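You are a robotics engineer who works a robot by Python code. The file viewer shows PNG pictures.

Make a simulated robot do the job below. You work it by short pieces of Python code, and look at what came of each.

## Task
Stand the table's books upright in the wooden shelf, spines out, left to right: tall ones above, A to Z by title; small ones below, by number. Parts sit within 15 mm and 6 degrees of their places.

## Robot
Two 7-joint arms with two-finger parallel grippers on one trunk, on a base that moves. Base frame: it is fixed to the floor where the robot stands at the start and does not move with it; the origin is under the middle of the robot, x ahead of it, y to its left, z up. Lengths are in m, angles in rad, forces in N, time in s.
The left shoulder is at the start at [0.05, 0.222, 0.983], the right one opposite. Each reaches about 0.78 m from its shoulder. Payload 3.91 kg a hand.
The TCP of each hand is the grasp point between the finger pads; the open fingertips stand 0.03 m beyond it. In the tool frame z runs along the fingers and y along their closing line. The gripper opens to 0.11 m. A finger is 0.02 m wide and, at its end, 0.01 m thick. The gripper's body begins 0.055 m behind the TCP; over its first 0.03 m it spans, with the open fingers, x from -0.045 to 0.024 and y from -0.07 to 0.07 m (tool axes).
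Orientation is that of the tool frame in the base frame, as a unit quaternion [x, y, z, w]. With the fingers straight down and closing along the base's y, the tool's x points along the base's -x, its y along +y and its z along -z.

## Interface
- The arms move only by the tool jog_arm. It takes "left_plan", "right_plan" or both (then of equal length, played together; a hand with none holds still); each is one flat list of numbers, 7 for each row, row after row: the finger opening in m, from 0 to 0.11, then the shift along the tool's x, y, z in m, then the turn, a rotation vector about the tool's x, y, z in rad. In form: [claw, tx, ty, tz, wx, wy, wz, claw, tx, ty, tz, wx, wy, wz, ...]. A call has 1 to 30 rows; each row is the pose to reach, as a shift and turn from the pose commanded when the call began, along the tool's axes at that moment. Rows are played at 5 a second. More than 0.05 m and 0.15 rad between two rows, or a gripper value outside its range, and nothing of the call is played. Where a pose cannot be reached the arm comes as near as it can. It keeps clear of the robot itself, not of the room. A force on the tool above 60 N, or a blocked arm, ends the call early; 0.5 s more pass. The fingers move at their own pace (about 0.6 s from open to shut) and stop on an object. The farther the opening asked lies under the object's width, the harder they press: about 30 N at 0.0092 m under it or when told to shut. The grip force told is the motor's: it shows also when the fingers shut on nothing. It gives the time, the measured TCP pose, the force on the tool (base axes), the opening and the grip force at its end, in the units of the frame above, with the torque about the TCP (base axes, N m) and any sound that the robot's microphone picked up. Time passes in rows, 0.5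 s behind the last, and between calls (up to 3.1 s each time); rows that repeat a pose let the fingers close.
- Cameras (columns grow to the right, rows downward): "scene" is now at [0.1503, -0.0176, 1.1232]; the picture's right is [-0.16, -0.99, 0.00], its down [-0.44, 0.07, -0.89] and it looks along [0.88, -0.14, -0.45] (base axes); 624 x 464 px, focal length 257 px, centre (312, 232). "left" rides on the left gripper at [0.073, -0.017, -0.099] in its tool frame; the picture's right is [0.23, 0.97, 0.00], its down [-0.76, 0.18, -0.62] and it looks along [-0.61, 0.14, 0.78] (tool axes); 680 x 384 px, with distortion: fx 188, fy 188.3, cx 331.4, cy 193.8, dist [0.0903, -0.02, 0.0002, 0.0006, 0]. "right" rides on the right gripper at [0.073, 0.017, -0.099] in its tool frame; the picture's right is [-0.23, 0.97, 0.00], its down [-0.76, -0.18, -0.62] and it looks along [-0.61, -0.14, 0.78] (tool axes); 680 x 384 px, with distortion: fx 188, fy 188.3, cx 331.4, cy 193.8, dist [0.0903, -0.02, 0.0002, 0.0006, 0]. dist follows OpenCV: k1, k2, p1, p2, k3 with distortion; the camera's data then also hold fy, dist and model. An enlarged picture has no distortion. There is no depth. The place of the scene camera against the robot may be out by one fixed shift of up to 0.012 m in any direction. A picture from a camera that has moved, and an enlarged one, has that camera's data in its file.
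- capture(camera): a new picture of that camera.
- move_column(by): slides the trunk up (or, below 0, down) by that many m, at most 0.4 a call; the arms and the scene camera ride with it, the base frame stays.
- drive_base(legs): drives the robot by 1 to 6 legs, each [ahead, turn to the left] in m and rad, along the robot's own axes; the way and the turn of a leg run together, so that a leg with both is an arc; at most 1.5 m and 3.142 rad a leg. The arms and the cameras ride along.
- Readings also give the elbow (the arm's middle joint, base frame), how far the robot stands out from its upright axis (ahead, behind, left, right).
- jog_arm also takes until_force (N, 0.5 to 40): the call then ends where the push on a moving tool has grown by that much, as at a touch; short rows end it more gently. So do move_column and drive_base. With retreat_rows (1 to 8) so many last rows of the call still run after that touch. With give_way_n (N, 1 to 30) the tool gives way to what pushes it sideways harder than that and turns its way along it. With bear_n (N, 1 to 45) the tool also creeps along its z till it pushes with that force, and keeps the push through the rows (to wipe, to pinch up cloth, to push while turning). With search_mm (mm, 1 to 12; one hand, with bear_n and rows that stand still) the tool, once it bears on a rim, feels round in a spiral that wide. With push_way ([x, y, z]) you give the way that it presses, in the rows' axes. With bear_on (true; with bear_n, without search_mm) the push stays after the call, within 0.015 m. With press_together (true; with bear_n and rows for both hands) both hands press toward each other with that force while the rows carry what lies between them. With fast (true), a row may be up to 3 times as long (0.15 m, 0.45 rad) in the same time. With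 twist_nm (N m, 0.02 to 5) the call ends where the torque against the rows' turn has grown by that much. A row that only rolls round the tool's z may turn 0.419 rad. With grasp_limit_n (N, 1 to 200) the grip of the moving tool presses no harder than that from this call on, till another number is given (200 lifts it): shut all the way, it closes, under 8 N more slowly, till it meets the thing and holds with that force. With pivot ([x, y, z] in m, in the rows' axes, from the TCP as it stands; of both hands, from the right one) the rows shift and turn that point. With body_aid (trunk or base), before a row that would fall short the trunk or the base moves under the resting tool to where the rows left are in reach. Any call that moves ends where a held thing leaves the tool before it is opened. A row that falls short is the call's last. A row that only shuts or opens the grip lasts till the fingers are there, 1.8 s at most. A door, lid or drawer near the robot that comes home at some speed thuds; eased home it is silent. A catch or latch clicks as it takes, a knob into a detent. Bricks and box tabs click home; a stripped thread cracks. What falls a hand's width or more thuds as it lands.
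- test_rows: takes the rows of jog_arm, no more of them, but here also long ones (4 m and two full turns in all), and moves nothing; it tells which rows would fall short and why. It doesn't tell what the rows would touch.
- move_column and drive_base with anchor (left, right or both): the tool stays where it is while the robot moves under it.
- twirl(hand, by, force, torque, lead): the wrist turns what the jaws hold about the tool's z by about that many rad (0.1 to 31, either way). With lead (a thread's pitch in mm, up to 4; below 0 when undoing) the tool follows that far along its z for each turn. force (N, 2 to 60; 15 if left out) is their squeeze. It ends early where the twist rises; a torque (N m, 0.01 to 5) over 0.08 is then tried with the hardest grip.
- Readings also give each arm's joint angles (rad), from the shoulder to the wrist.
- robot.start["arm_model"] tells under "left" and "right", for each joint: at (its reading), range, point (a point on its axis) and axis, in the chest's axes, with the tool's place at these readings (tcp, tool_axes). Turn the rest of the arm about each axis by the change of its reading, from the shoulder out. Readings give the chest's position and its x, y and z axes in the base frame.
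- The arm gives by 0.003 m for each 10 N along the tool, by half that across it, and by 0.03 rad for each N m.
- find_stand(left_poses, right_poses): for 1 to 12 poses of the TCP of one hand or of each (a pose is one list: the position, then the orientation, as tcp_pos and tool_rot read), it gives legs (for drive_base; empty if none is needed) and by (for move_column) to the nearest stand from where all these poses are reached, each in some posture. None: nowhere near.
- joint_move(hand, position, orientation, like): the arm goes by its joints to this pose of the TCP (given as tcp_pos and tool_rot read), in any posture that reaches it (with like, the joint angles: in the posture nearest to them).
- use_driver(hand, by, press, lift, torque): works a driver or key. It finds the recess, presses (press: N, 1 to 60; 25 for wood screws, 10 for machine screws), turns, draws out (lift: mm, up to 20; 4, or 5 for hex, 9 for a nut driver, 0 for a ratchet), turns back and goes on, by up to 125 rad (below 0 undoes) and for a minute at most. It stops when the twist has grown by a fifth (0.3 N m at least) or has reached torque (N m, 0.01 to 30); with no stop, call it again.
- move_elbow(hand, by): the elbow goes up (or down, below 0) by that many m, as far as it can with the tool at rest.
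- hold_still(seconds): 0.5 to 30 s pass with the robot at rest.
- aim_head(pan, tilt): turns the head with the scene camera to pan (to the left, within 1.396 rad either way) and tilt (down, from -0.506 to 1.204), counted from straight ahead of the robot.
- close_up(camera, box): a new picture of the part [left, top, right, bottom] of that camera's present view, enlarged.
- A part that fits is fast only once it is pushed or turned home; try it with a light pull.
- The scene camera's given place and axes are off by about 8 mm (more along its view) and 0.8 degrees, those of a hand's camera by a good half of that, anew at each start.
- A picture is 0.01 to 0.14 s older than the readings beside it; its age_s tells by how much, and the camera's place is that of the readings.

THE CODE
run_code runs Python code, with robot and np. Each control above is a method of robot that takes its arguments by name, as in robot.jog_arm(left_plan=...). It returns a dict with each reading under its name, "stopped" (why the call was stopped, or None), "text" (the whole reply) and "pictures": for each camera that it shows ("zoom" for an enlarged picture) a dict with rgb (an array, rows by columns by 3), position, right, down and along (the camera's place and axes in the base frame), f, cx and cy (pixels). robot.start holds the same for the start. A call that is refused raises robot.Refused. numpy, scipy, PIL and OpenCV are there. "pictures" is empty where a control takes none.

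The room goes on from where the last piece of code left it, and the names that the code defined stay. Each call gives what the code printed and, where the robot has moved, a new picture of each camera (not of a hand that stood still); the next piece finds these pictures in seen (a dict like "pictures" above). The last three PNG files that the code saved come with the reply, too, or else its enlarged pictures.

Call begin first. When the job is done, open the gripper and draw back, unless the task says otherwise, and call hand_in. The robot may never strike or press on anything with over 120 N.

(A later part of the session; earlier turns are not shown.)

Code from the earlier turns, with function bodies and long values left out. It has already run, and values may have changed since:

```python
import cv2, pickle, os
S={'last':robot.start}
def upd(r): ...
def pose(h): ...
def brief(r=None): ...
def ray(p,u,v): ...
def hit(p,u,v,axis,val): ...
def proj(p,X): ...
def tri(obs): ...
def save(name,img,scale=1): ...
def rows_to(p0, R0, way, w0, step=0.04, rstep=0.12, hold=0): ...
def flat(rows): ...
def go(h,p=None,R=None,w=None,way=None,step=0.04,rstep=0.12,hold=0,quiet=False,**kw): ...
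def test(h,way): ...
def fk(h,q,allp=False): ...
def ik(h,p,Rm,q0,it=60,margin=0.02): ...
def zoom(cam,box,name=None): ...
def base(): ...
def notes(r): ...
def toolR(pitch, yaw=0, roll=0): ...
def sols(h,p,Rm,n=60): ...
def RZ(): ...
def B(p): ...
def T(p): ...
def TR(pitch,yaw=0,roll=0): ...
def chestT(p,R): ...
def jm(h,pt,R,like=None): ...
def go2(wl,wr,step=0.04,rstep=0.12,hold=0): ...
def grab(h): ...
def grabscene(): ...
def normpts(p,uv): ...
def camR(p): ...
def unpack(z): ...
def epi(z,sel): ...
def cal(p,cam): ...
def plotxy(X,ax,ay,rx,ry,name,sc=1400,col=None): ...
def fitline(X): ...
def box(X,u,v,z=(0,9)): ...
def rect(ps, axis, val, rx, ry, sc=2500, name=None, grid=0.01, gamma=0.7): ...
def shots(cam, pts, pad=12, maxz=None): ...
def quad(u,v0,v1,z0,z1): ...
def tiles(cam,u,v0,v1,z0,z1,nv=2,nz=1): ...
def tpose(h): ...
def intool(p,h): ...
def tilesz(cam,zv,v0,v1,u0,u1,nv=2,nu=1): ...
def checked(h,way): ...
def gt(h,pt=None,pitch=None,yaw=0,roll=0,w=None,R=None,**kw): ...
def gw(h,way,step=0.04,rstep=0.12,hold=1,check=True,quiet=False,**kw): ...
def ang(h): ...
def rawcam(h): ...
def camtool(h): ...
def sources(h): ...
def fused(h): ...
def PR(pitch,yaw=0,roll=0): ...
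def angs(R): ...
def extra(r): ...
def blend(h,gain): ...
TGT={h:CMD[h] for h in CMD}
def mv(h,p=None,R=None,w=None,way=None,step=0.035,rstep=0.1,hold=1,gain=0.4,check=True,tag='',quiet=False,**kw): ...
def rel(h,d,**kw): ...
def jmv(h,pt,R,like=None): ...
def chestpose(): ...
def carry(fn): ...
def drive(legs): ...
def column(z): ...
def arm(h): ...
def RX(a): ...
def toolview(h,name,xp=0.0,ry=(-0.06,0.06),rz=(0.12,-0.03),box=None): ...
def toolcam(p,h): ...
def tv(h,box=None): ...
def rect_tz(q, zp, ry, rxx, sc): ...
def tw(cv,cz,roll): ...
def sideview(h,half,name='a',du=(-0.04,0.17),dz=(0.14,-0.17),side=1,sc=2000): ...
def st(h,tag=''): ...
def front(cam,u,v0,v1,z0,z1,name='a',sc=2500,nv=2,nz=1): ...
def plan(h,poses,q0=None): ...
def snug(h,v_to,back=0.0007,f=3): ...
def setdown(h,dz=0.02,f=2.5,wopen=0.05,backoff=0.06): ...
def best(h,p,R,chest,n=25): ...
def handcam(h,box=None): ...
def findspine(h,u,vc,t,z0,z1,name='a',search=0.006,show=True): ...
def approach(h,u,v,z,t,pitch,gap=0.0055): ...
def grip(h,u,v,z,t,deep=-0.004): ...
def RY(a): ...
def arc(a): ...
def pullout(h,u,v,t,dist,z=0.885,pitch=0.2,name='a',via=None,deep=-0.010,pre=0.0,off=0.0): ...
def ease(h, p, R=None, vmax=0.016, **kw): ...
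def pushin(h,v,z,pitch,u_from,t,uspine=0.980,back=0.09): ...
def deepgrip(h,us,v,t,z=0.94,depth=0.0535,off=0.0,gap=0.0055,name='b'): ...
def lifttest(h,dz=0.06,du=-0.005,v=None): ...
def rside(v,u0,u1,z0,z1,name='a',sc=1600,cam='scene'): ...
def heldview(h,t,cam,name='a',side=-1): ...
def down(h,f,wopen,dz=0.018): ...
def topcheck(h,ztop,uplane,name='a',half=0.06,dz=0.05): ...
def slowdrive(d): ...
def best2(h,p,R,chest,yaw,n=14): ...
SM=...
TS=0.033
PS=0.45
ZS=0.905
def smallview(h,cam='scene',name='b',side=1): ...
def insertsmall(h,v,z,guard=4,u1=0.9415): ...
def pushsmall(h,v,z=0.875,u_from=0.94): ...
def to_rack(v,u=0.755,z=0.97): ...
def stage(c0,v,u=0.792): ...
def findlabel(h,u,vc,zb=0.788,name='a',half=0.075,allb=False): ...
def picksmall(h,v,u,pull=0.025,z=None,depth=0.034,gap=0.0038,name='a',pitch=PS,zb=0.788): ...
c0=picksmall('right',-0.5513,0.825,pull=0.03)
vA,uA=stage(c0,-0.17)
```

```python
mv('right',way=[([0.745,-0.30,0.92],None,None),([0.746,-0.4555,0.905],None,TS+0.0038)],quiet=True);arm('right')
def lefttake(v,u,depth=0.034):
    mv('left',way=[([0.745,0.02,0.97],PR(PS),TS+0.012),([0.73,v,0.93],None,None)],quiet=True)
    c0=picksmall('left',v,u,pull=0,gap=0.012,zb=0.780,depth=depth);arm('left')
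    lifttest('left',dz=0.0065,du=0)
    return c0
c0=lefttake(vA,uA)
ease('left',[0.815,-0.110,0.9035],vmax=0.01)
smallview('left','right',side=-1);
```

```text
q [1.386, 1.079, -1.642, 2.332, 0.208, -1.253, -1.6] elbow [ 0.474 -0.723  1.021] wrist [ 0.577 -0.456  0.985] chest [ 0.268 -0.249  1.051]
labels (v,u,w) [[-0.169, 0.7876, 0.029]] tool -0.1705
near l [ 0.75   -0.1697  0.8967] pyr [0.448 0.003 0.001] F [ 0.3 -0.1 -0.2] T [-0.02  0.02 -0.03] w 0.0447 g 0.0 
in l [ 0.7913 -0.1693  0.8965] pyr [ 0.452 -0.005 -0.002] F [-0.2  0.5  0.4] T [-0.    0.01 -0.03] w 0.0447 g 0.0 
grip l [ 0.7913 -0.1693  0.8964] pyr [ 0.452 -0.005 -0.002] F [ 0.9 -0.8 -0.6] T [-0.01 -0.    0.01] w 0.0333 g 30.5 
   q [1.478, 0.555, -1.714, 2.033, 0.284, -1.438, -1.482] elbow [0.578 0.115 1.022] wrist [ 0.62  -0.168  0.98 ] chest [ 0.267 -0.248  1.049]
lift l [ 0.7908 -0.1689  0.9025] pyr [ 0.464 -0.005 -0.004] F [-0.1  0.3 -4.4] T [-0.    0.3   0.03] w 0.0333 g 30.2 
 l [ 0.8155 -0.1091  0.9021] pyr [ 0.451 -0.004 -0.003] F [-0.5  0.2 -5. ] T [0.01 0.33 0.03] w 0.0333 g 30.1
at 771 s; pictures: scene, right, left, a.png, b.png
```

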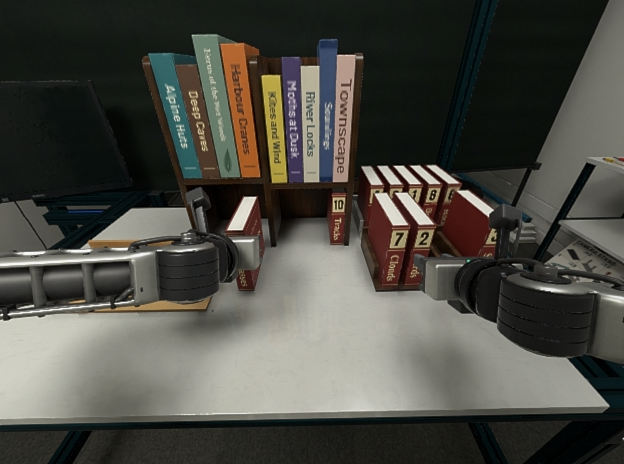

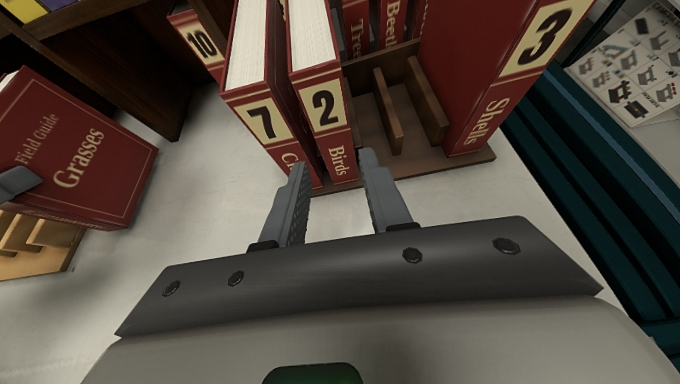

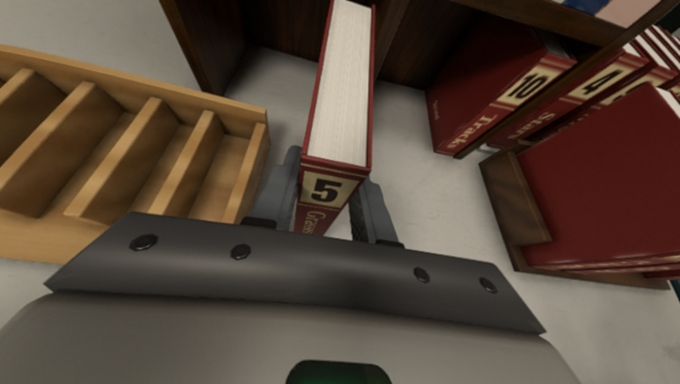

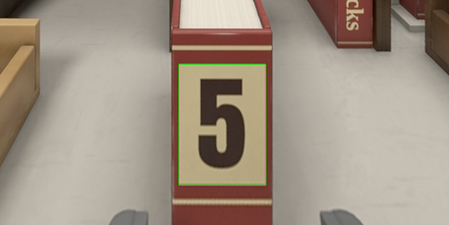

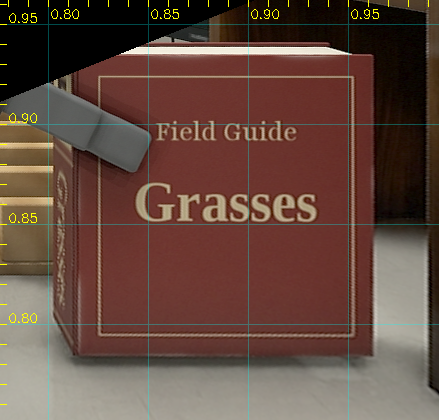

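```python
insertsmall('left',-0.112,0.9045)
snug('left',-0.128,f=3)
down('left',3.5,0.041)
pushsmall('left',TGT['left'][0][1])
def leftpark():
    p=TGT['left'][0]
    mv('left',way=[([0.80,p[1],0.95],None,None),([0.76,0.10,1.02],PR(0.25,-0.4),TS+0.012)],quiet=True)
leftpark()
c0=picksmall('right',*SM[2],pull=0.028)
r=lifttest('right',dz=0.05,du=-0.002,v=c0)
vB,uB=stage(c0,-0.27);print(vB,uB)
```

```text
enter l [ 0.85   -0.1133  0.9049] pyr [ 0.451 -0.004 -0.002] F [ 0.1  0.7 -4.9] T [0.04 0.35 0.  ] w 0.0333 g 29.6 
ins l [ 0.9418 -0.1117  0.9044] pyr [ 0.451 -0.004 -0.004] F [ 0.5  0.1 -4.4] T [-0.    0.34 -0.04] w 0.0333 g 29.4 
side l [ 0.9424 -0.1232  0.9043] pyr [ 0.453  0.007 -0.002] F [ 0.1  1.1 -4.6] T [-0.03  0.32 -0.05] w 0.0333 g 30.0 STOP touch row 11 
down l [ 0.9412 -0.1228  0.896 ] pyr [ 0.445 -0.    -0.002] F [-0.8  1.8 -2.2] T [-0.1   0.23  0.24] w 0.0333 g 30.0 STOP touch row 12 
open l [ 0.9409 -0.1238  0.8968] pyr [ 0.444 -0.011 -0.002] F [1.  0.4 0.4] T [ 0.01 -0.01  0.  ] w 0.0411 g 0.1 
push l [ 0.9388 -0.1215  0.8748] pyr [ 0.421 -0.001  0.005] F [-0.8 -0.8 -0.1] T [-0.03  0.01  0.02] w 0.0065 g 0.1 
end l [ 0.9474 -0.1237  0.8746] pyr [ 0.421 -0.001  0.004] F [-0.3 -0.2  0.3] T [-0.01  0.01  0.02] w 0.0065 g 0.1 
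labels (v,u,w) [[-0.4566, 0.8166, 0.028], [-0.4083, 0.8156, 0.0286]] tool -0.4551
near r [ 0.7785 -0.4562  0.9045] pyr [ 0.447 -0.     0.002] F [-0.5 -0.2 -1.8] T [-0.   -0.03  0.01] w 0.0372 g 0.1 
in r [ 0.8014 -0.4566  0.9044] pyr [0.453 0.005 0.001] F [ 0.9 -0.2 -0.3] T [-0.03  0.01  0.01] w 0.0372 g 0.2 
grip r [ 0.8012 -0.4564  0.9045] pyr [0.452 0.008 0.003] F [-1.1  1.3 -0.3] T [0.06 0.02 0.08] w 0.0334 g 30.1 
pulled r [ 0.7756 -0.4582  0.9047] pyr [0.447 0.007 0.003] F [ 3.5 -1.   2.6] T [ 0.02 -0.15  0.05] w 0.0334 g 29.4 
in r [ 0.7916 -0.4573  0.9043] pyr [ 0.455 -0.    -0.008] F [-0.3 -0.1  0.4] T [ 0.    0.03 -0.05] w 0.0368 g 0.1 
grip r [ 0.7916 -0.4573  0.9045] pyr [ 0.454  0.004 -0.005] F [ 0.8 -0.1  2.2] T [0.1  0.03 0.05] w 0.0337 g 29.9 
lift r [ 0.7889 -0.4563  0.9536] pyr [ 0.457 -0.001 -0.004] F [-1.   0.1 -3.3] T [-0.03  0.32  0.01] w 0.0334 g 30.1 
 r [ 0.7931 -0.2703  0.9062] pyr [ 0.452  0.    -0.003] F [ 0.1 -1.  -4.1] T [ 0.02  0.34 -0.01] w 0.0334 g 29.9 
down r [ 0.7916 -0.2703  0.8955] pyr [ 0.449  0.003 -0.001] F [-0.8  0.4 -0.9] T [0.07 0.3  0.02] w 0.0334 g 29.7 STOP touch row 15 
open r [ 0.7922 -0.2711  0.8957] pyr [ 0.448  0.003 -0.001] F [-0.9  0.1 -0.3] T [-0.02 -0.02  0.  ] w 0.0464 g 0.0 
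-0.2711292550317689 0.7895347486876931
at 834 s; pictures: scene, right, left, a.png
```

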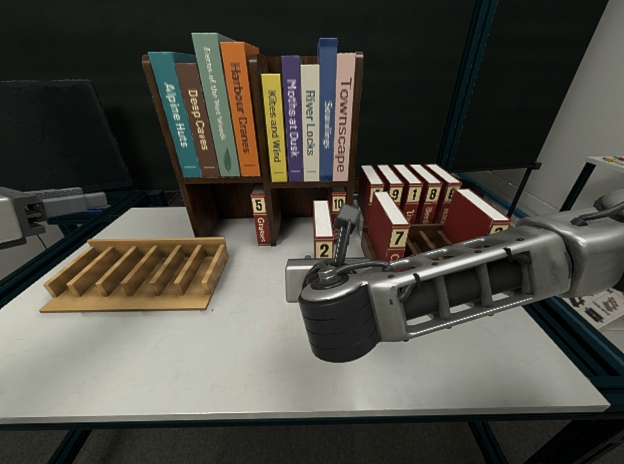

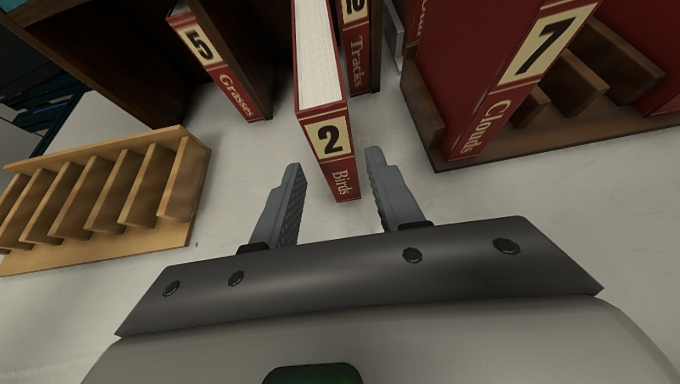

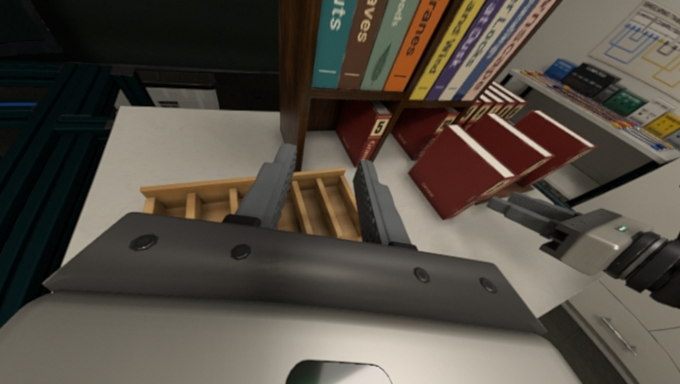

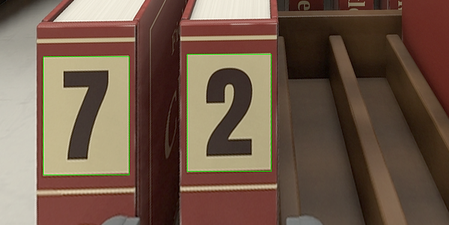

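```python
def to_back(v):
    p=TGT['right'][0]
    mv('right',way=[([min(p[0],0.765),p[1],max(p[2],0.95)],None,None),([0.765,p[1],1.0],PR(PS),TS+0.0038),([0.775,v,1.0],None,None),([0.93,v,0.96],None,None)],quiet=True)
to_back(SM[1][0])
mv('right',[0.944,SM[1][0],0.905],quiet=True);arm('right')
print(findlabel('right',1.012,SM[1][0],half=0.125,allb=True))
```

```text
q [1.506, 0.803, -1.665, 1.477, 0.492, -0.717, -1.885] elbow [ 0.539 -0.671  1.029] wrist [ 0.773 -0.507  0.987] chest [ 0.268 -0.249  1.046]
labels (v,u,w) [[-0.5063, 1.0119, 0.0286], [-0.5547, 1.0122, 0.0284], [-0.4582, 1.0116, 0.0288], [-0.6029, 1.0126, 0.0282], [-0.4102, 1.0114, 0.0288]] tool -0.5086
[(np.float64(-0.5063167976257474), np.float64(1.011880855605931), np.float64(0.0286)), (np.float64(-0.5546607531281098), np.float64(1.0122389877211149), np.float64(0.0284)), (np.float64(-0.45819127600117404), np.float64(1.011643262350619), np.float64(0.0288)), (np.float64(-0.6028871803468704), np.float64(1.0125992269157056), np.float64(0.0282)), (np.float64(-0.4101531720296844), np.float64(1.0114065919696882), np.float64(0.0288))]
at 838 s; pictures: scene, right, a.png
```

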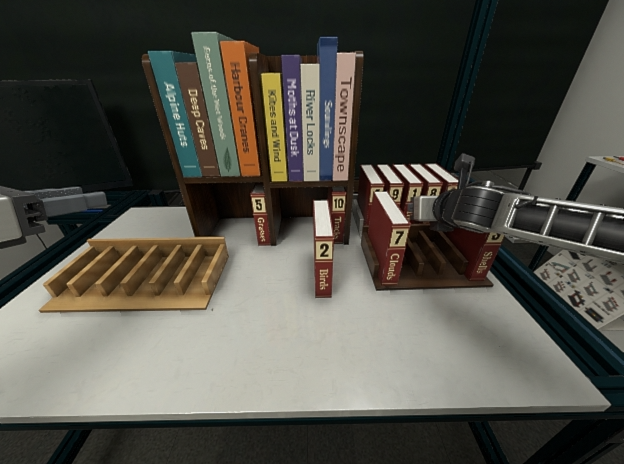

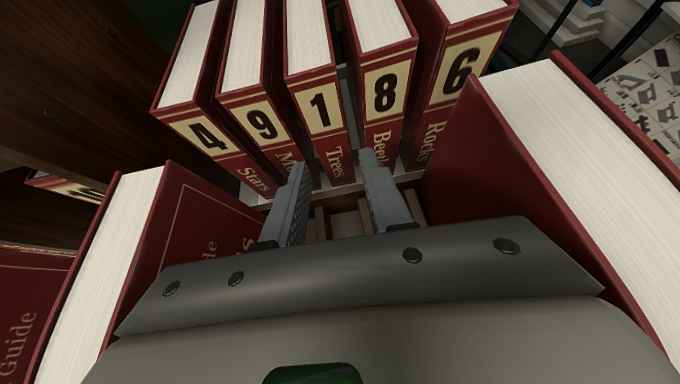

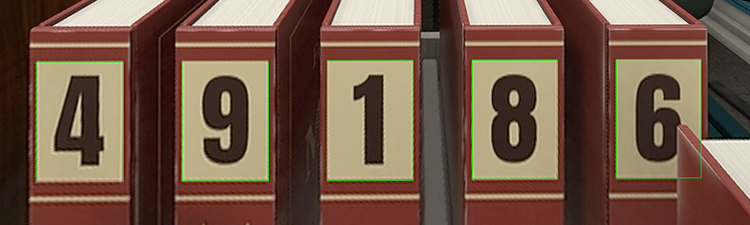

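```python
SM.update({1:(-0.5065,1.012),8:(-0.5547,1.012),9:(-0.4584,1.012),6:(-0.603,1.0125),4:(-0.4103,1.0115),3:(-0.5988,0.8255)})
c0=picksmall('right',*SM[1],pull=0.020)
r=lifttest('right',dz=0.08,du=0.0,v=c0)
ease('right',[0.95,c0,1.072],vmax=0.014);arm('right')
vA,uA=stage(c0,-0.17);print(vA,uA)
mv('right',way=[([0.745,-0.19,0.99],None,None),([0.755,-0.50,1.0],None,TS+0.0038)],quiet=True)
```

```text
labels (v,u,w) [[-0.5063, 1.0131, 0.0286], [-0.5548, 1.0133, 0.0282], [-0.4578, 1.0127, 0.0286]] tool -0.5058
near r [ 0.9752 -0.5056  0.9048] pyr [0.449 0.003 0.004] F [-0.  -0.3  0.4] T [ 0.03 -0.01 -0.02] w 0.0374 g 0.2 
in r [ 0.9971 -0.5063  0.9041] pyr [0.45  0.003 0.004] F [-0.4 -0.8  0.2] T [-0.    0.01  0.06] w 0.0374 g 0.0 
grip r [ 0.9971 -0.5063  0.9043] pyr [0.449 0.004 0.005] F [ 0.6 -0.1 -0.2] T [0.03 0.02 0.  ] w 0.0333 g 30.4 
pulled r [ 0.9766 -0.5075  0.9048] pyr [0.453 0.001 0.003] F [ 0.6 -0.8 -0.7] T [-0.05  0.04 -0.02] w 0.0333 g 29.9 
in r [ 0.9954 -0.5063  0.9056] pyr [ 0.452 -0.001 -0.006] F [ 0.5 -0.  -1.1] T [-0.01 -0.03 -0.02] w 0.0371 g 0.0 
grip r [ 0.9953 -0.5063  0.9049] pyr [ 0.454 -0.002 -0.005] F [-1.4 -0.5 -0.6] T [ 0.05  0.03 -0.02] w 0.0332 g 29.7 
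lift r [ 0.9965 -0.507   0.9844] pyr [0.456 0.001 0.   ] F [-0.1 -0.1 -4.6] T [0.02 0.34 0.01] w 0.0332 g 30.1 
 r [ 0.9503 -0.5048  1.0732] pyr [ 0.45   0.001 -0.001] F [ 0.2 -0.4 -4.4] T [0.01 0.33 0.01] w 0.0332 g 29.8 
   q [1.854, 0.757, -1.651, 1.396, 0.963, -0.866, -2.246] elbow [ 0.541 -0.661  1.109] wrist [ 0.78  -0.505  1.156] chest [ 0.269 -0.249  1.047]
 r [ 0.792  -0.1695  0.9061] pyr [ 0.45  -0.001 -0.001] F [ 0.1 -0.2 -5.3] T [0.01 0.3  0.  ] w 0.0332 g 29.5 
down r [ 0.7917 -0.1698  0.8973] pyr [ 0.45   0.    -0.001] F [ 0.5  1.1 -1.6] T [0.04 0.28 0.03] w 0.0332 g 29.8 STOP touch row 12 
open r [ 0.7916 -0.1704  0.8974] pyr [ 0.449  0.    -0.002] F [ 0.2 -0.7 -0.4] T [0.03 0.01 0.02] w 0.0462 g 0.0 
-0.1704413442723259 0.7889398966367058
at 878 s; pictures: scene, right, a.png
```

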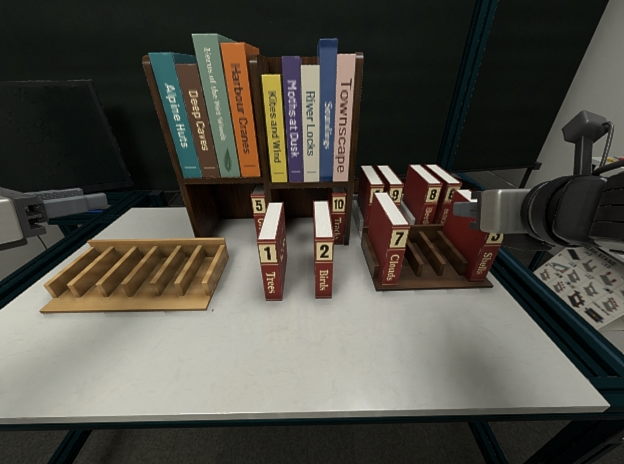

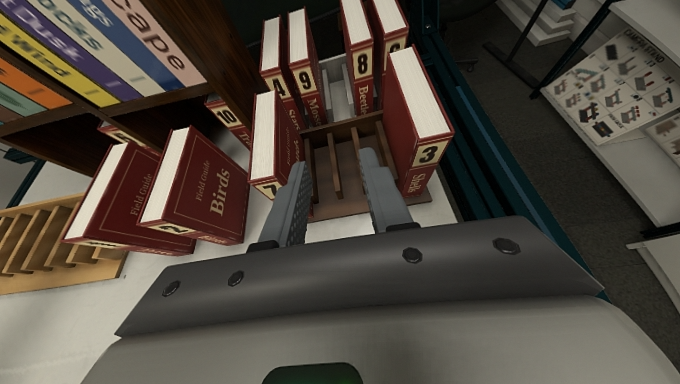

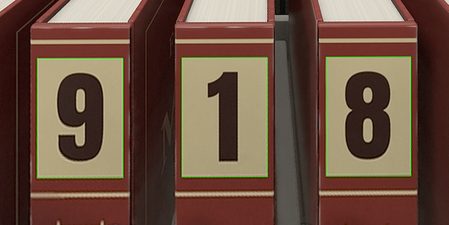

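```python
c0=lefttake(vA,uA,depth=0.032)
ease('left',[0.80,-0.073,0.9055],vmax=0.012,quiet=True)
insertsmall('left',-0.073,0.9055,u1=0.9435)
upd(robot.aim_head(pan=0.2,tilt=0.55))
smallview('left','right',side=-1);
```

```text
labels (v,u,w) [[-0.1695, 0.7866, 0.029]] tool -0.1704
near l [ 0.7508 -0.1688  0.8969] pyr [ 0.455  0.001 -0.002] F [ 0.8 -0.3  0.3] T [ 0.02  0.01 -0.01] w 0.0446 g 0.1 
in l [ 0.7888 -0.1694  0.8963] pyr [ 0.455 -0.    -0.003] F [-0.3  0.1 -0.2] T [-0.   -0.02 -0.01] w 0.0446 g 0.0 
grip l [ 0.7889 -0.1697  0.8967] pyr [ 0.448 -0.002 -0.   ] F [0. 0. 0.] T [ 0.01 -0.01 -0.01] w 0.0335 g 30.2 
   q [0.857, 0.436, -1.031, 2.044, -0.014, -1.536, -2.056] elbow [0.533 0.084 0.872] wrist [ 0.618 -0.17   0.979] chest [ 0.267 -0.249  1.045]
lift l [ 0.788  -0.1699  0.9034] pyr [0.453 0.001 0.001] F [-0.   0.4 -4.9] T [0.01 0.31 0.  ] w 0.0335 g 29.7 
enter l [ 0.8504 -0.0735  0.9044] pyr [0.45  0.    0.002] F [-0.3  0.7 -4.6] T [0.07 0.31 0.04] w 0.0335 g 30.2 
ins l [ 0.9452 -0.0724  0.9058] pyr [ 0.45  -0.     0.001] F [ 0.7 -0.1 -3.8] T [0.04 0.28 0.01] w 0.0335 g 30.1
at 904 s; pictures: scene, left, a.png, b.png
```

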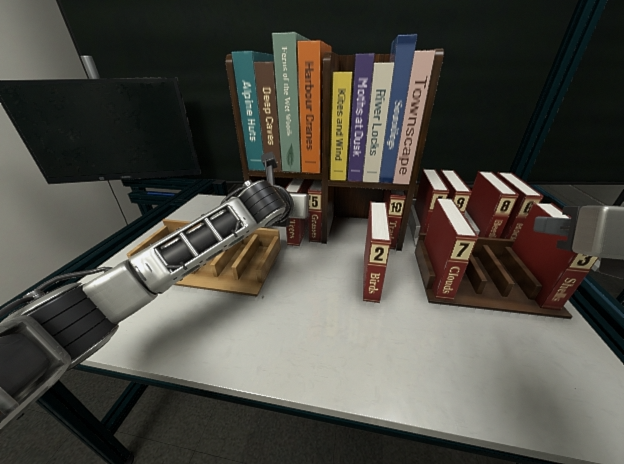

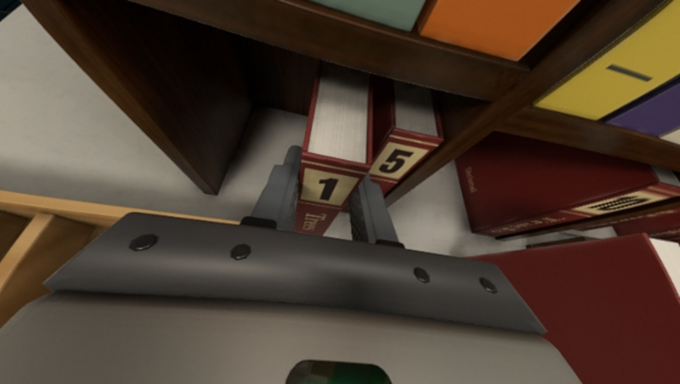

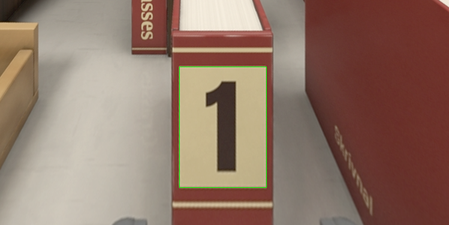

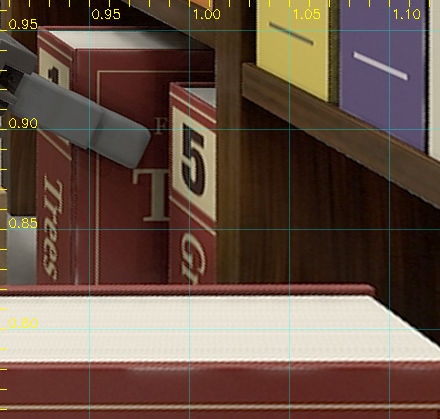

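```python
def elbow(h):
    r=S['last'];c=np.array(r['chest position']);C=np.array(r['chest axes']);return T(C.T@fk(h,r[h+'_joint angles'],True)[2][3]+c)
def elbowup(h,zmin=0.95,to=1.0):
    z=elbow(h)[2]
    if z<zmin:
        r=upd(robot.move_elbow(hand=h,by=float(to-z)));extra(r);blend(h,0.4);print('elbow',z.round(3),'->',elbow(h).round(3));st(h)
arm('left');elbowup('left',0.93,0.98)
ease('left',[0.9430,-0.04,0.9055],vmax=0.004,until_force=3,tag='slide')
r=ease('left',[0.9420,0.014,0.9045],vmax=0.005,until_force=3,tag='slide');arm('left')
```

```text
q [1.035, 0.497, -0.922, 1.464, 0.262, -1.023, -2.286] elbow [0.555 0.102 0.918] wrist [ 0.774 -0.073  0.988] chest [ 0.268 -0.249  1.046]
elbow 0.918 -> [0.565 0.126 0.977]
 l [ 0.9449 -0.0728  0.9062] pyr [0.449 0.001 0.001] F [ 0.7 -0.7 -5.2] T [0.   0.32 0.02] w 0.0335 g 30.0 
slide l [ 0.942  -0.0391  0.906 ] pyr [0.449 0.002 0.002] F [ 0.5 -0.8 -4.5] T [-0.05  0.33  0.  ] w 0.0335 g 29.8 
slide l [0.9418 0.014  0.904 ] pyr [0.45  0.    0.001] F [ 0.6 -0.3 -5. ] T [-0.03  0.29  0.  ] w 0.0335 g 29.7 
   q [1.274, 0.799, -1.312, 1.485, 0.478, -0.791, -2.112] elbow [0.53  0.174 0.985] wrist [0.771 0.014 0.988] chest [ 0.268 -0.249  1.045]
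at 913 s; pictures: scene, left
```

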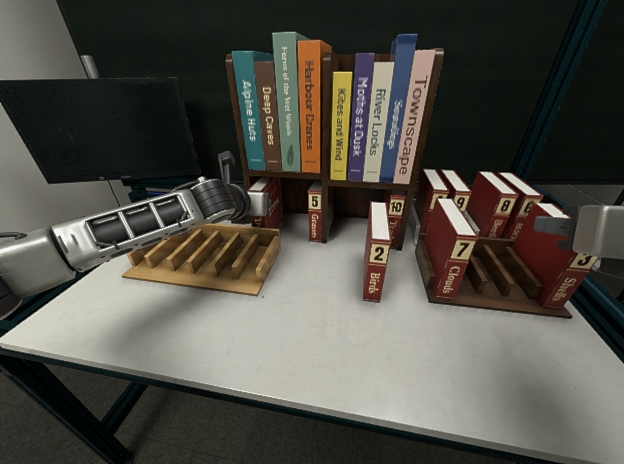

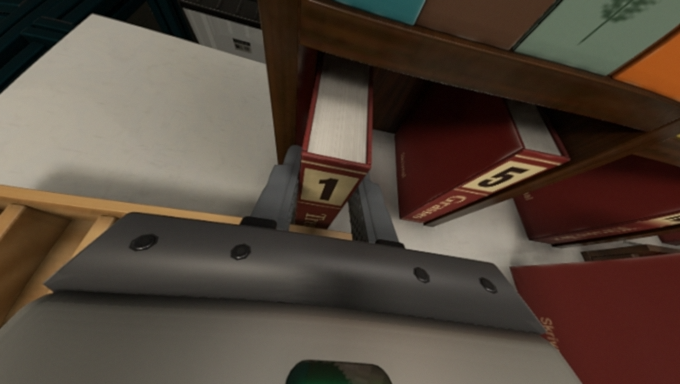

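```python
snug('left',0.028,f=3)
down('left',3.5,0.041)
v1=TGT['left'][0][1]
pushsmall('left',v1,z=0.882)
def lefttake(v,u,depth=0.034):
    p=TGT['left'][0]
    mv('left',way=[([min(p[0],0.78),min(p[1],0.03),0.97],PR(PS),TS+0.012),([0.735,-0.08,0.96],None,None),([0.725,v,0.92],None,None)],quiet=True)
    elbowup('left',0.95,1.0)
    c0=picksmall('left',v,u,pull=0,gap=0.012,zb=0.780,depth=depth);arm('left')
    lifttest('left',dz=0.0075,du=0)
    return c0
def leftslide(vfinal):
    ease('left',[0.80,-0.073,0.9055],vmax=0.014,quiet=True)
    insertsmall('left',-0.073,0.9055,u1=0.9430)
    r=ease('left',[0.9425,vfinal-0.008,0.9045],vmax=0.005,until_force=3,tag='slide')
    assert fused('left')[0][1]>vfinal-0.012
    snug('left',vfinal+0.005,f=3.5)
    down('left',3.5,0.041)
    v=TGT['left'][0][1];pushsmall('left',v,z=0.882);return v
c0=lefttake(vB,uB,depth=0.032)
v2=leftslide(v1-0.0335)
```

```text
side l [0.9425 0.0218 0.9045] pyr [ 0.45  -0.003 -0.002] F [-0.2 -1.6 -4.6] T [-0.11  0.31 -0.06] w 0.0335 g 29.1 STOP touch row 9 
down l [0.9402 0.0203 0.897 ] pyr [0.448 0.002 0.001] F [-0.2  0.3 -1.4] T [-0.03  0.23  0.01] w 0.0335 g 30.2 STOP touch row 12 
open l [0.9413 0.0205 0.8963] pyr [0.448 0.001 0.001] F [ 0.3 -0.  -0.6] T [-0.01 -0.01  0.  ] w 0.0412 g 0.0 
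push l [0.94   0.0205 0.8815] pyr [ 0.426 -0.001 -0.003] F [-0.3 -0.5 -0.3] T [-0.   -0.02  0.02] w 0.0064 g 0.0 
end l [0.949  0.0216 0.8808] pyr [ 0.424 -0.    -0.004] F [-1.  -0.3  0.3] T [0.03 0.01 0.03] w 0.0064 g 0.0 
labels (v,u,w) [[-0.2695, 0.7912, 0.028]] tool -0.2704
near l [ 0.7533 -0.2708  0.897 ] pyr [0.451 0.003 0.005] F [-0.3  0.5  0.3] T [ 0.02 -0.02  0.01] w 0.0449 g 0.1 
in l [ 0.7904 -0.2695  0.8973] pyr [ 0.449 -0.002 -0.004] F [-0.1  0.2 -0.6] T [ 0.02  0.02 -0.03] w 0.0449 g 0.0 
grip l [ 0.7902 -0.2701  0.8974] pyr [ 0.451 -0.    -0.003] F [ 0.2 -0.4 -0.1] T [ 0.08  0.01 -0.01] w 0.0334 g 29.8 
   q [1.26, 0.213, -1.47, 1.812, 0.161, -1.609, -1.662] elbow [0.598 0.017 0.957] wrist [ 0.619 -0.27   0.98 ] chest [ 0.267 -0.249  1.045]
lift l [ 0.7909 -0.2689  0.9041] pyr [ 0.448 -0.004 -0.007] F [-0.4 -0.1 -4.3] T [-0.06  0.3  -0.03] w 0.0334 g 29.9 
enter l [ 0.8506 -0.0728  0.9062] pyr [ 0.445 -0.002 -0.002] F [ 0.3 -0.1 -4.5] T [-0.01  0.36  0.  ] w 0.0334 g 30.2 
ins l [ 0.9436 -0.0733  0.9057] pyr [ 0.449  0.001 -0.001] F [-0.3  0.1 -4.8] T [0.02 0.33 0.02] w 0.0334 g 29.7 
slide l [ 0.9416 -0.0215  0.9039] pyr [ 0.449  0.    -0.   ] F [ 0.8 -0.1 -4.3] T [-0.    0.34  0.02] w 0.0334 g 30.3 
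side l [ 0.9417 -0.0117  0.9036] pyr [ 0.448 -0.009 -0.002] F [ 0.4 -1.2 -3.6] T [-0.08  0.32 -0.03] w 0.0334 g 30.2 STOP touch row 10 
down l [ 0.9426 -0.0122  0.8976] pyr [ 0.445  0.    -0.001] F [ 0.2 -0.2 -2.6] T [-0.07  0.11 -0.04] w 0.0334 g 30.4 STOP touch row 11 
open l [ 0.9425 -0.0124  0.8978] pyr [ 0.444 -0.001 -0.001] F [0.5 0.1 0.6] T [ 0.03  0.01 -0.01] w 0.0413 g 0.1 
push l [ 0.9403 -0.0119  0.8815] pyr [ 0.423  0.    -0.001] F [-1.7  0.3  0.6] T [-0.03 -0.01  0.  ] w 0.0066 g 0.0 
end l [ 0.9487 -0.0125  0.8815] pyr [0.422 0.001 0.   ] F [-1.  -0.9 -0.4] T [-0.   -0.02  0.01] w 0.0066 g 0.2
at 975 s; pictures: scene, left, a.png
```

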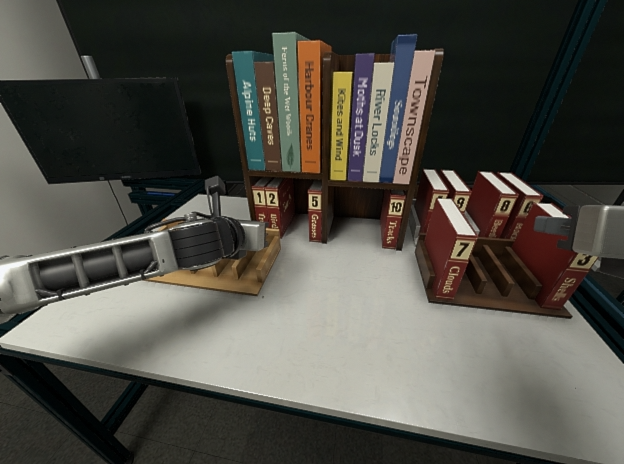

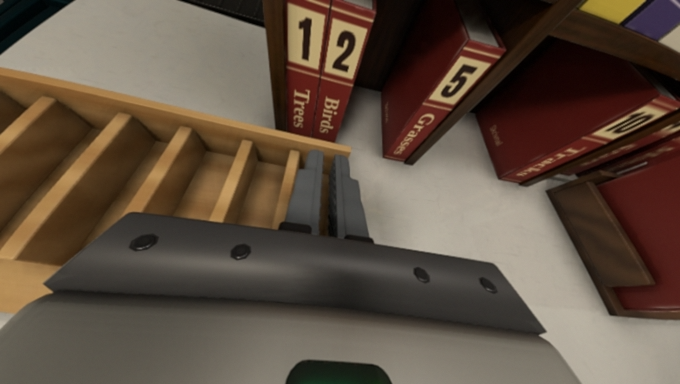

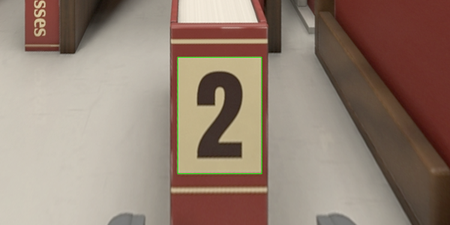

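```python
leftpark()
mv('right',[0.757,-0.5988,0.93],PR(PS),w=TS+0.012,quiet=True)
c0=picksmall('right',*SM[3],pull=0,gap=0.012);arm('right')
r=lifttest('right',dz=0.06,du=-0.006,v=c0)
vA,uA=stage(c0,-0.17);print(vA,uA)
def rightpark(v=-0.50):
    mv('right',way=[([0.745,TGT['right'][0][1]-0.02,0.99],None,None),([0.755,v,1.0],None,TS+0.0038)],quiet=True)
rightpark()
c0=lefttake(vA,uA,depth=0.032)
v3=leftslide(v2-0.0335)
leftpark()
upd(robot.aim_head(pan=0.0,tilt=0.55))
front('scene',0.980,0.07,-0.36,0.76,0.97,sc=2000,nv=3,name='b');
```

```text
labels (v,u,w) [[-0.5978, 0.8246, 0.0286]] tool -0.5994
near r [ 0.7863 -0.5973  0.9061] pyr [0.451 0.001 0.001] F [-0.9  0.  -0.4] T [-0.    0.04  0.02] w 0.0453 g 0.1 
in r [ 0.8279 -0.5996  0.9036] pyr [ 0.451 -0.005 -0.   ] F [-0.1 -0.  -0.7] T [-0.03  0.01 -0.02] w 0.0453 g 0.0 
grip r [ 0.8279 -0.5995  0.9044] pyr [0.45  0.002 0.003] F [-0.5  1.2 -0.7] T [0.03 0.02 0.19] w 0.0332 g 30.0 
   q [1.703, 1.286, -1.927, 1.927, 0.407, -0.641, -1.799] elbow [ 0.42  -0.752  1.053] wrist [ 0.657 -0.6    0.987] chest [ 0.268 -0.249  1.046]
lift r [ 0.8213 -0.5999  0.9632] pyr [ 0.452 -0.007  0.002] F [-0.1 -0.8 -5.3] T [0.   0.32 0.03] w 0.0329 g 30.1 
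 r [ 0.7924 -0.1688  0.906 ] pyr [0.447 0.004 0.   ] F [-0.1 -0.7 -4.7] T [ 0.01  0.32 -0.03] w 0.0329 g 30.1 
down r [ 0.7926 -0.1697  0.8964] pyr [ 0.446 -0.005  0.   ] F [-0.2 -0.1 -1.8] T [-0.03  0.22  0.01] w 0.0329 g 30.2 STOP touch row 12 
open r [ 0.7925 -0.1697  0.8965] pyr [ 0.446 -0.005  0.   ] F [ 0.6 -0.5  0.2] T [0.01 0.03 0.02] w 0.0462 g 0.0 
-0.16971748397848868 0.7898751222620441
elbow 0.867 -> [0.574 0.115 0.995]
 l [ 0.7265 -0.1723  0.9213] pyr [ 0.452  0.002 -0.002] F [ 0.5 -0.8  0.4] T [-0.05  0.   -0.02] w 0.0446 g 0.0 
labels (v,u,w) [[-0.1699, 0.7874, 0.029]] tool -0.1687
near l [ 0.7491 -0.1686  0.8966] pyr [0.446 0.    0.001] F [-0.  -0.3 -0.4] T [-0.03  0.01 -0.01] w 0.0446 g 0.0 
in l [ 0.7878 -0.1722  0.8977] pyr [ 0.447 -0.     0.002] F [ 0.4 -0.2  0.2] T [-0.02 -0.01 -0.02] w 0.0446 g 0.0 
grip l [ 0.7878 -0.1721  0.8973] pyr [ 0.448  0.001 -0.001] F [0.1 0.1 0. ] T [-0.06  0.02  0.05] w 0.0331 g 29.7 
   q [1.36, 0.555, -1.588, 2.042, 0.229, -1.484, -1.576] elbow [0.574 0.114 0.993] wrist [ 0.616 -0.171  0.98 ] chest [ 0.267 -0.249  1.049]
lift l [ 0.7894 -0.1712  0.9041] pyr [0.46  0.001 0.001] F [-0.  -0.3 -4.8] T [-0.03  0.34 -0.01] w 0.0331 g 30.0 
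enter l [ 0.8497 -0.0719  0.9058] pyr [ 0.446 -0.002  0.001] F [ 1.2 -0.1 -4.9] T [0.03 0.31 0.01] w 0.0331 g 29.8 
ins l [ 0.9438 -0.0738  0.9068] pyr [ 0.449 -0.002  0.002] F [-0.4 -0.7 -3.5] T [-0.03  0.32 -0.02] w 0.0331 g 29.8 
slide l [ 0.9414 -0.0539  0.9054] pyr [ 0.45  -0.001  0.001] F [-0.2 -0.5 -5.2] T [ 0.01  0.36 -0.03] w 0.0331 g 29.7 
side l [ 0.9426 -0.045   0.9048] pyr [ 0.452 -0.006 -0.   ] F [ 0.7 -1.7 -4.4] T [-0.04  0.32 -0.1 ] w 0.0331 g 29.8 STOP touch row 10 
down l [ 0.9424 -0.0461  0.8977] pyr [ 0.442 -0.     0.001] F [-0.1 -0.  -2.2] T [-0.08  0.23 -0.1 ] w 0.0331 g 30.3 STOP touch row 11 
open l [ 0.9434 -0.0458  0.8975] pyr [ 0.449  0.001 -0.001] F [-0.7  0.5 -0.6] T [0.   0.03 0.01] w 0.0416 g 0.1 
push l [ 0.9403 -0.0458  0.8816] pyr [ 0.423 -0.002 -0.006] F [ 0.3 -0.4  0.3] T [ 0.02 -0.02  0.  ] w 0.0068 g 0.0 
end l [ 0.9483 -0.0459  0.8821] pyr [ 0.423 -0.003 -0.007] F [-3.1  0.5  0.3] T [-0.03 -0.04 -0.02] w 0.0068 g 0.0
at 1058 s; pictures: scene, left, a.png, b.png
```

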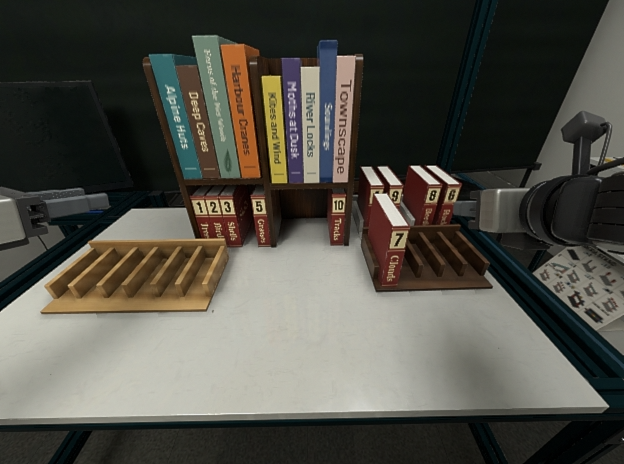

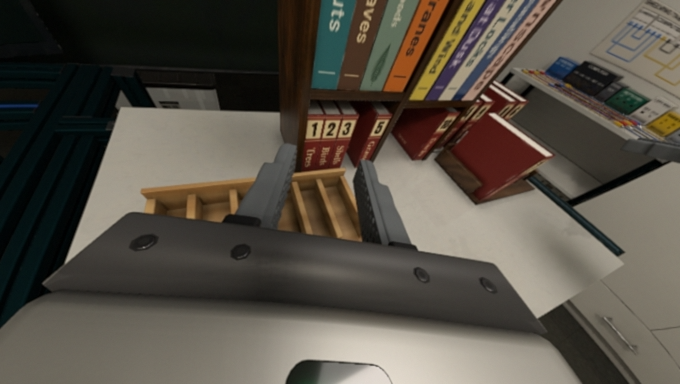

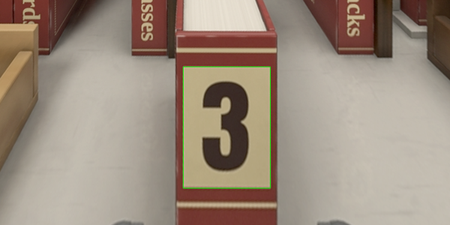

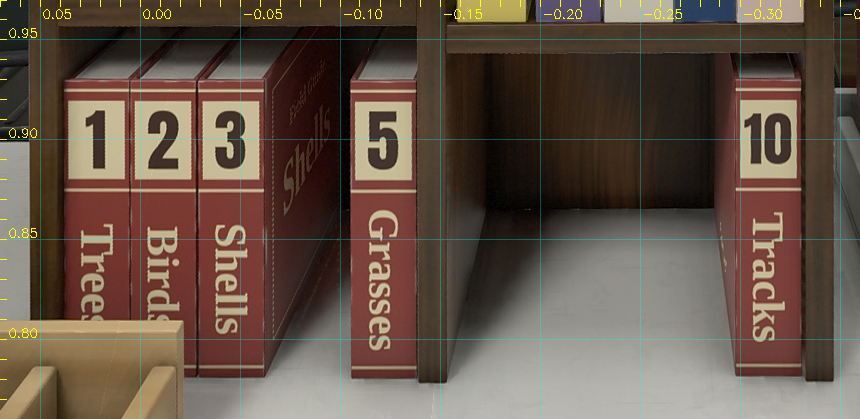

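```python
def to_lower(c0,v):
    ease('right',[0.795,c0,1.072],vmax=0.018,quiet=True)
    ease('right',[0.80,v,1.072],vmax=0.022,quiet=True)
    ease('right',[0.812,v,0.9025],vmax=0.016,tag='low');arm('right')
to_back(SM[6][0])
c0=picksmall('right',*SM[6],pull=0.020);arm('right')
r=lifttest('right',dz=0.08,du=0.0,v=c0)
ease('right',[0.95,c0,1.072],vmax=0.014,quiet=True)
to_lower(c0,-0.182)
smallview('right','left');
```

```text
labels (v,u,w) [[-0.6014, 1.0128, 0.0286], [-0.5531, 1.0126, 0.0288]] tool -0.6042
near r [ 0.9764 -0.6001  0.9058] pyr [0.449 0.    0.001] F [-1.  -0.3 -0.4] T [0.03 0.03 0.  ] w 0.0372 g 0.1 
in r [ 0.9967 -0.6023  0.9038] pyr [ 0.449 -0.     0.003] F [-0.  -0.9  0. ] T [-0.01 -0.01  0.01] w 0.0372 g 0.0 
grip r [ 0.9967 -0.6027  0.9034] pyr [0.452 0.004 0.004] F [0.1 1.5 0. ] T [ 0.03 -0.07  0.09] w 0.0333 g 30.0 
pulled r [ 0.9762 -0.6016  0.9038] pyr [0.457 0.    0.001] F [ 0.1 -0.1 -0.2] T [ 0.01  0.04 -0.01] w 0.0333 g 29.9 
in r [ 0.995  -0.6001  0.9051] pyr [ 0.455 -0.     0.001] F [-0.2  0.   0.4] T [ 0.02 -0.02 -0.01] w 0.0373 g 0.1 
grip r [ 0.995  -0.6001  0.905 ] pyr [0.454 0.001 0.002] F [0.2 0.5 0. ] T [0.01 0.01 0.01] w 0.0334 g 29.8 
   q [1.705, 0.716, -2.094, 1.054, 0.871, -0.276, -2.025] elbow [ 0.554 -0.653  1.073] wrist [ 0.825 -0.6    0.988] chest [ 0.268 -0.249  1.051]
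lift r [ 0.9946 -0.6013  0.9842] pyr [ 0.454 -0.     0.002] F [-0.2 -0.1 -5. ] T [ 0.03  0.37 -0.01] w 0.0334 g 29.9 
low r [ 0.8104 -0.1817  0.9014] pyr [0.446 0.001 0.001] F [ 0.4 -0.8 -5.2] T [-0.01  0.33 -0.03] w 0.0334 g 30.1 
   q [1.859, -0.072, -2.094, 1.599, 0.682, -1.3, -1.105] elbow [ 0.604 -0.432  1.123] wrist [ 0.639 -0.182  0.983] chest [ 0.268 -0.249  1.049]
at 1094 s; pictures: scene, right, a.png, b.png
```

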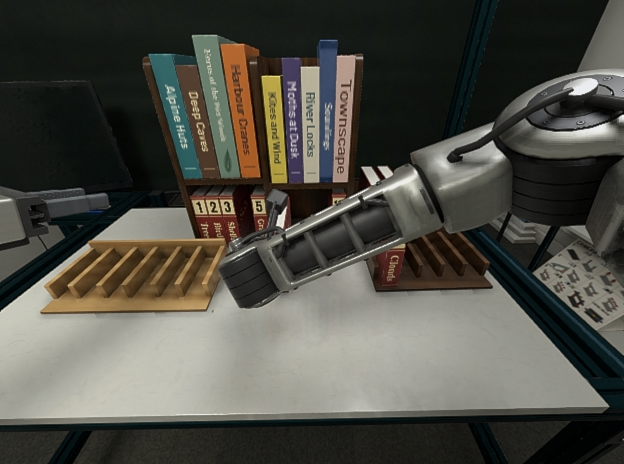

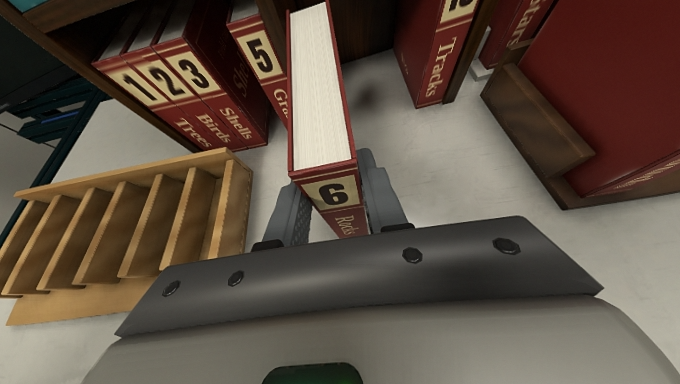

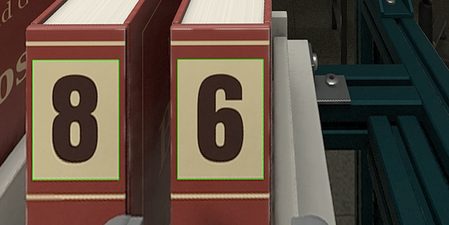

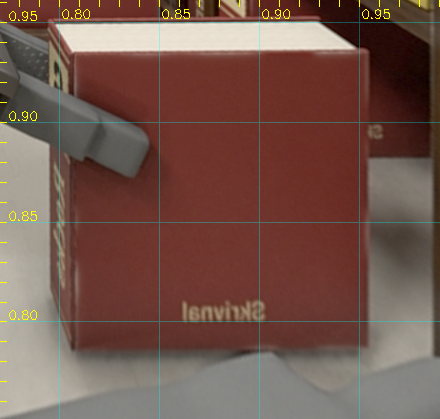

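```python
insertsmall('right',-0.182,0.9025)
snug('right',-0.166,f=3)
down('right',3.5,0.041)
v6=TGT['right'][0][1];pushsmall('right',v6);arm('right')
mv('right',way=[([0.78,-0.22,0.92],PR(PS),TS+0.012),([0.748,-0.32,0.91],None,None),([0.748,-0.408,0.905],None,None)],quiet=True)
c0=picksmall('right',-0.408,0.815,pull=0,gap=0.012);arm('right')
r=lifttest('right',dz=0.06,du=-0.006,v=c0)
ease('right',[0.80,v6-0.045,0.965],vmax=0.016,quiet=True)
ease('right',[0.812,v6-0.045,0.9025],vmax=0.012,tag='low');arm('right')
smallview('right','left');
```

```text
enter r [ 0.8494 -0.1829  0.9026] pyr [ 0.451  0.001 -0.001] F [-0.4  0.3 -4.8] T [-0.02  0.34 -0.03] w 0.0334 g 29.5 
ins r [ 0.942  -0.1832  0.9027] pyr [0.449 0.    0.   ] F [-0.2 -0.2 -5. ] T [-0.02  0.33 -0.02] w 0.0334 g 30.4 
side r [ 0.9409 -0.1712  0.9025] pyr [0.451 0.    0.001] F [-0.8 -1.4 -5.2] T [0.04 0.33 0.  ] w 0.0334 g 30.2 STOP touch row 10 
down r [ 0.9416 -0.1713  0.896 ] pyr [0.448 0.002 0.002] F [ 1.1  0.2 -1.6] T [0.05 0.29 0.01] w 0.0334 g 30.2 STOP touch row 10 
open r [ 0.9416 -0.1714  0.8955] pyr [ 0.451 -0.001 -0.003] F [-0.6 -0.4 -0.4] T [ 0.01  0.01 -0.01] w 0.0414 g 0.0 
push r [ 0.9408 -0.1715  0.8759] pyr [ 0.421 -0.    -0.003] F [-0.9 -0.4  0.2] T [-0.03 -0.01  0.  ] w 0.0066 g 0.1 
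end r [ 0.9481 -0.1722  0.8753] pyr [ 0.419 -0.    -0.002] F [-0.1 -0.3  0. ] T [-0.02 -0.02 -0.01] w 0.0066 g 0.0 
   q [1.712, -0.087, -2.039, 1.4, 0.564, -1.251, -1.22] elbow [ 0.611 -0.427  1.083] wrist [ 0.674 -0.172  0.965] chest [ 0.267 -0.249  1.051]
labels (v,u,w) [[-0.41, 0.8169, 0.028]] tool -0.4088
near r [ 0.7774 -0.4093  0.9035] pyr [ 0.449 -0.007 -0.002] F [0.5 0.3 1.1] T [0.01 0.   0.02] w 0.0446 g 0.1 
in r [ 0.8204 -0.4104  0.9058] pyr [0.456 0.002 0.003] F [ 0.3 -0.6  0. ] T [ 0.   -0.01  0.02] w 0.0446 g 0.0 
grip r [ 0.8203 -0.4102  0.9057] pyr [0.456 0.009 0.005] F [-0.2  2.3  0.5] T [0.04 0.   0.09] w 0.0334 g 29.9 
   q [1.892, 0.703, -2.176, 2.033, 0.358, -1.094, -1.262] elbow [ 0.548 -0.651  1.115] wrist [ 0.65  -0.412  0.989] chest [ 0.268 -0.249  1.05 ]
lift r [ 0.8133 -0.411   0.9647] pyr [ 0.455 -0.003 -0.003] F [ 0.4  0.2 -4.9] T [0.   0.32 0.01] w 0.033 g 30.2 
low r [ 0.8134 -0.2166  0.9036] pyr [ 0.455 -0.003 -0.002] F [-0.6 -0.4 -4.2] T [ 0.02  0.34 -0.01] w 0.033 g 29.8 
   q [1.81, 0.072, -2.039, 1.698, 0.599, -1.335, -1.164] elbow [ 0.611 -0.475  1.113] wrist [ 0.643 -0.217  0.987] chest [ 0.269 -0.249  1.052]
at 1138 s; pictures: scene, right, a.png, b.png
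```

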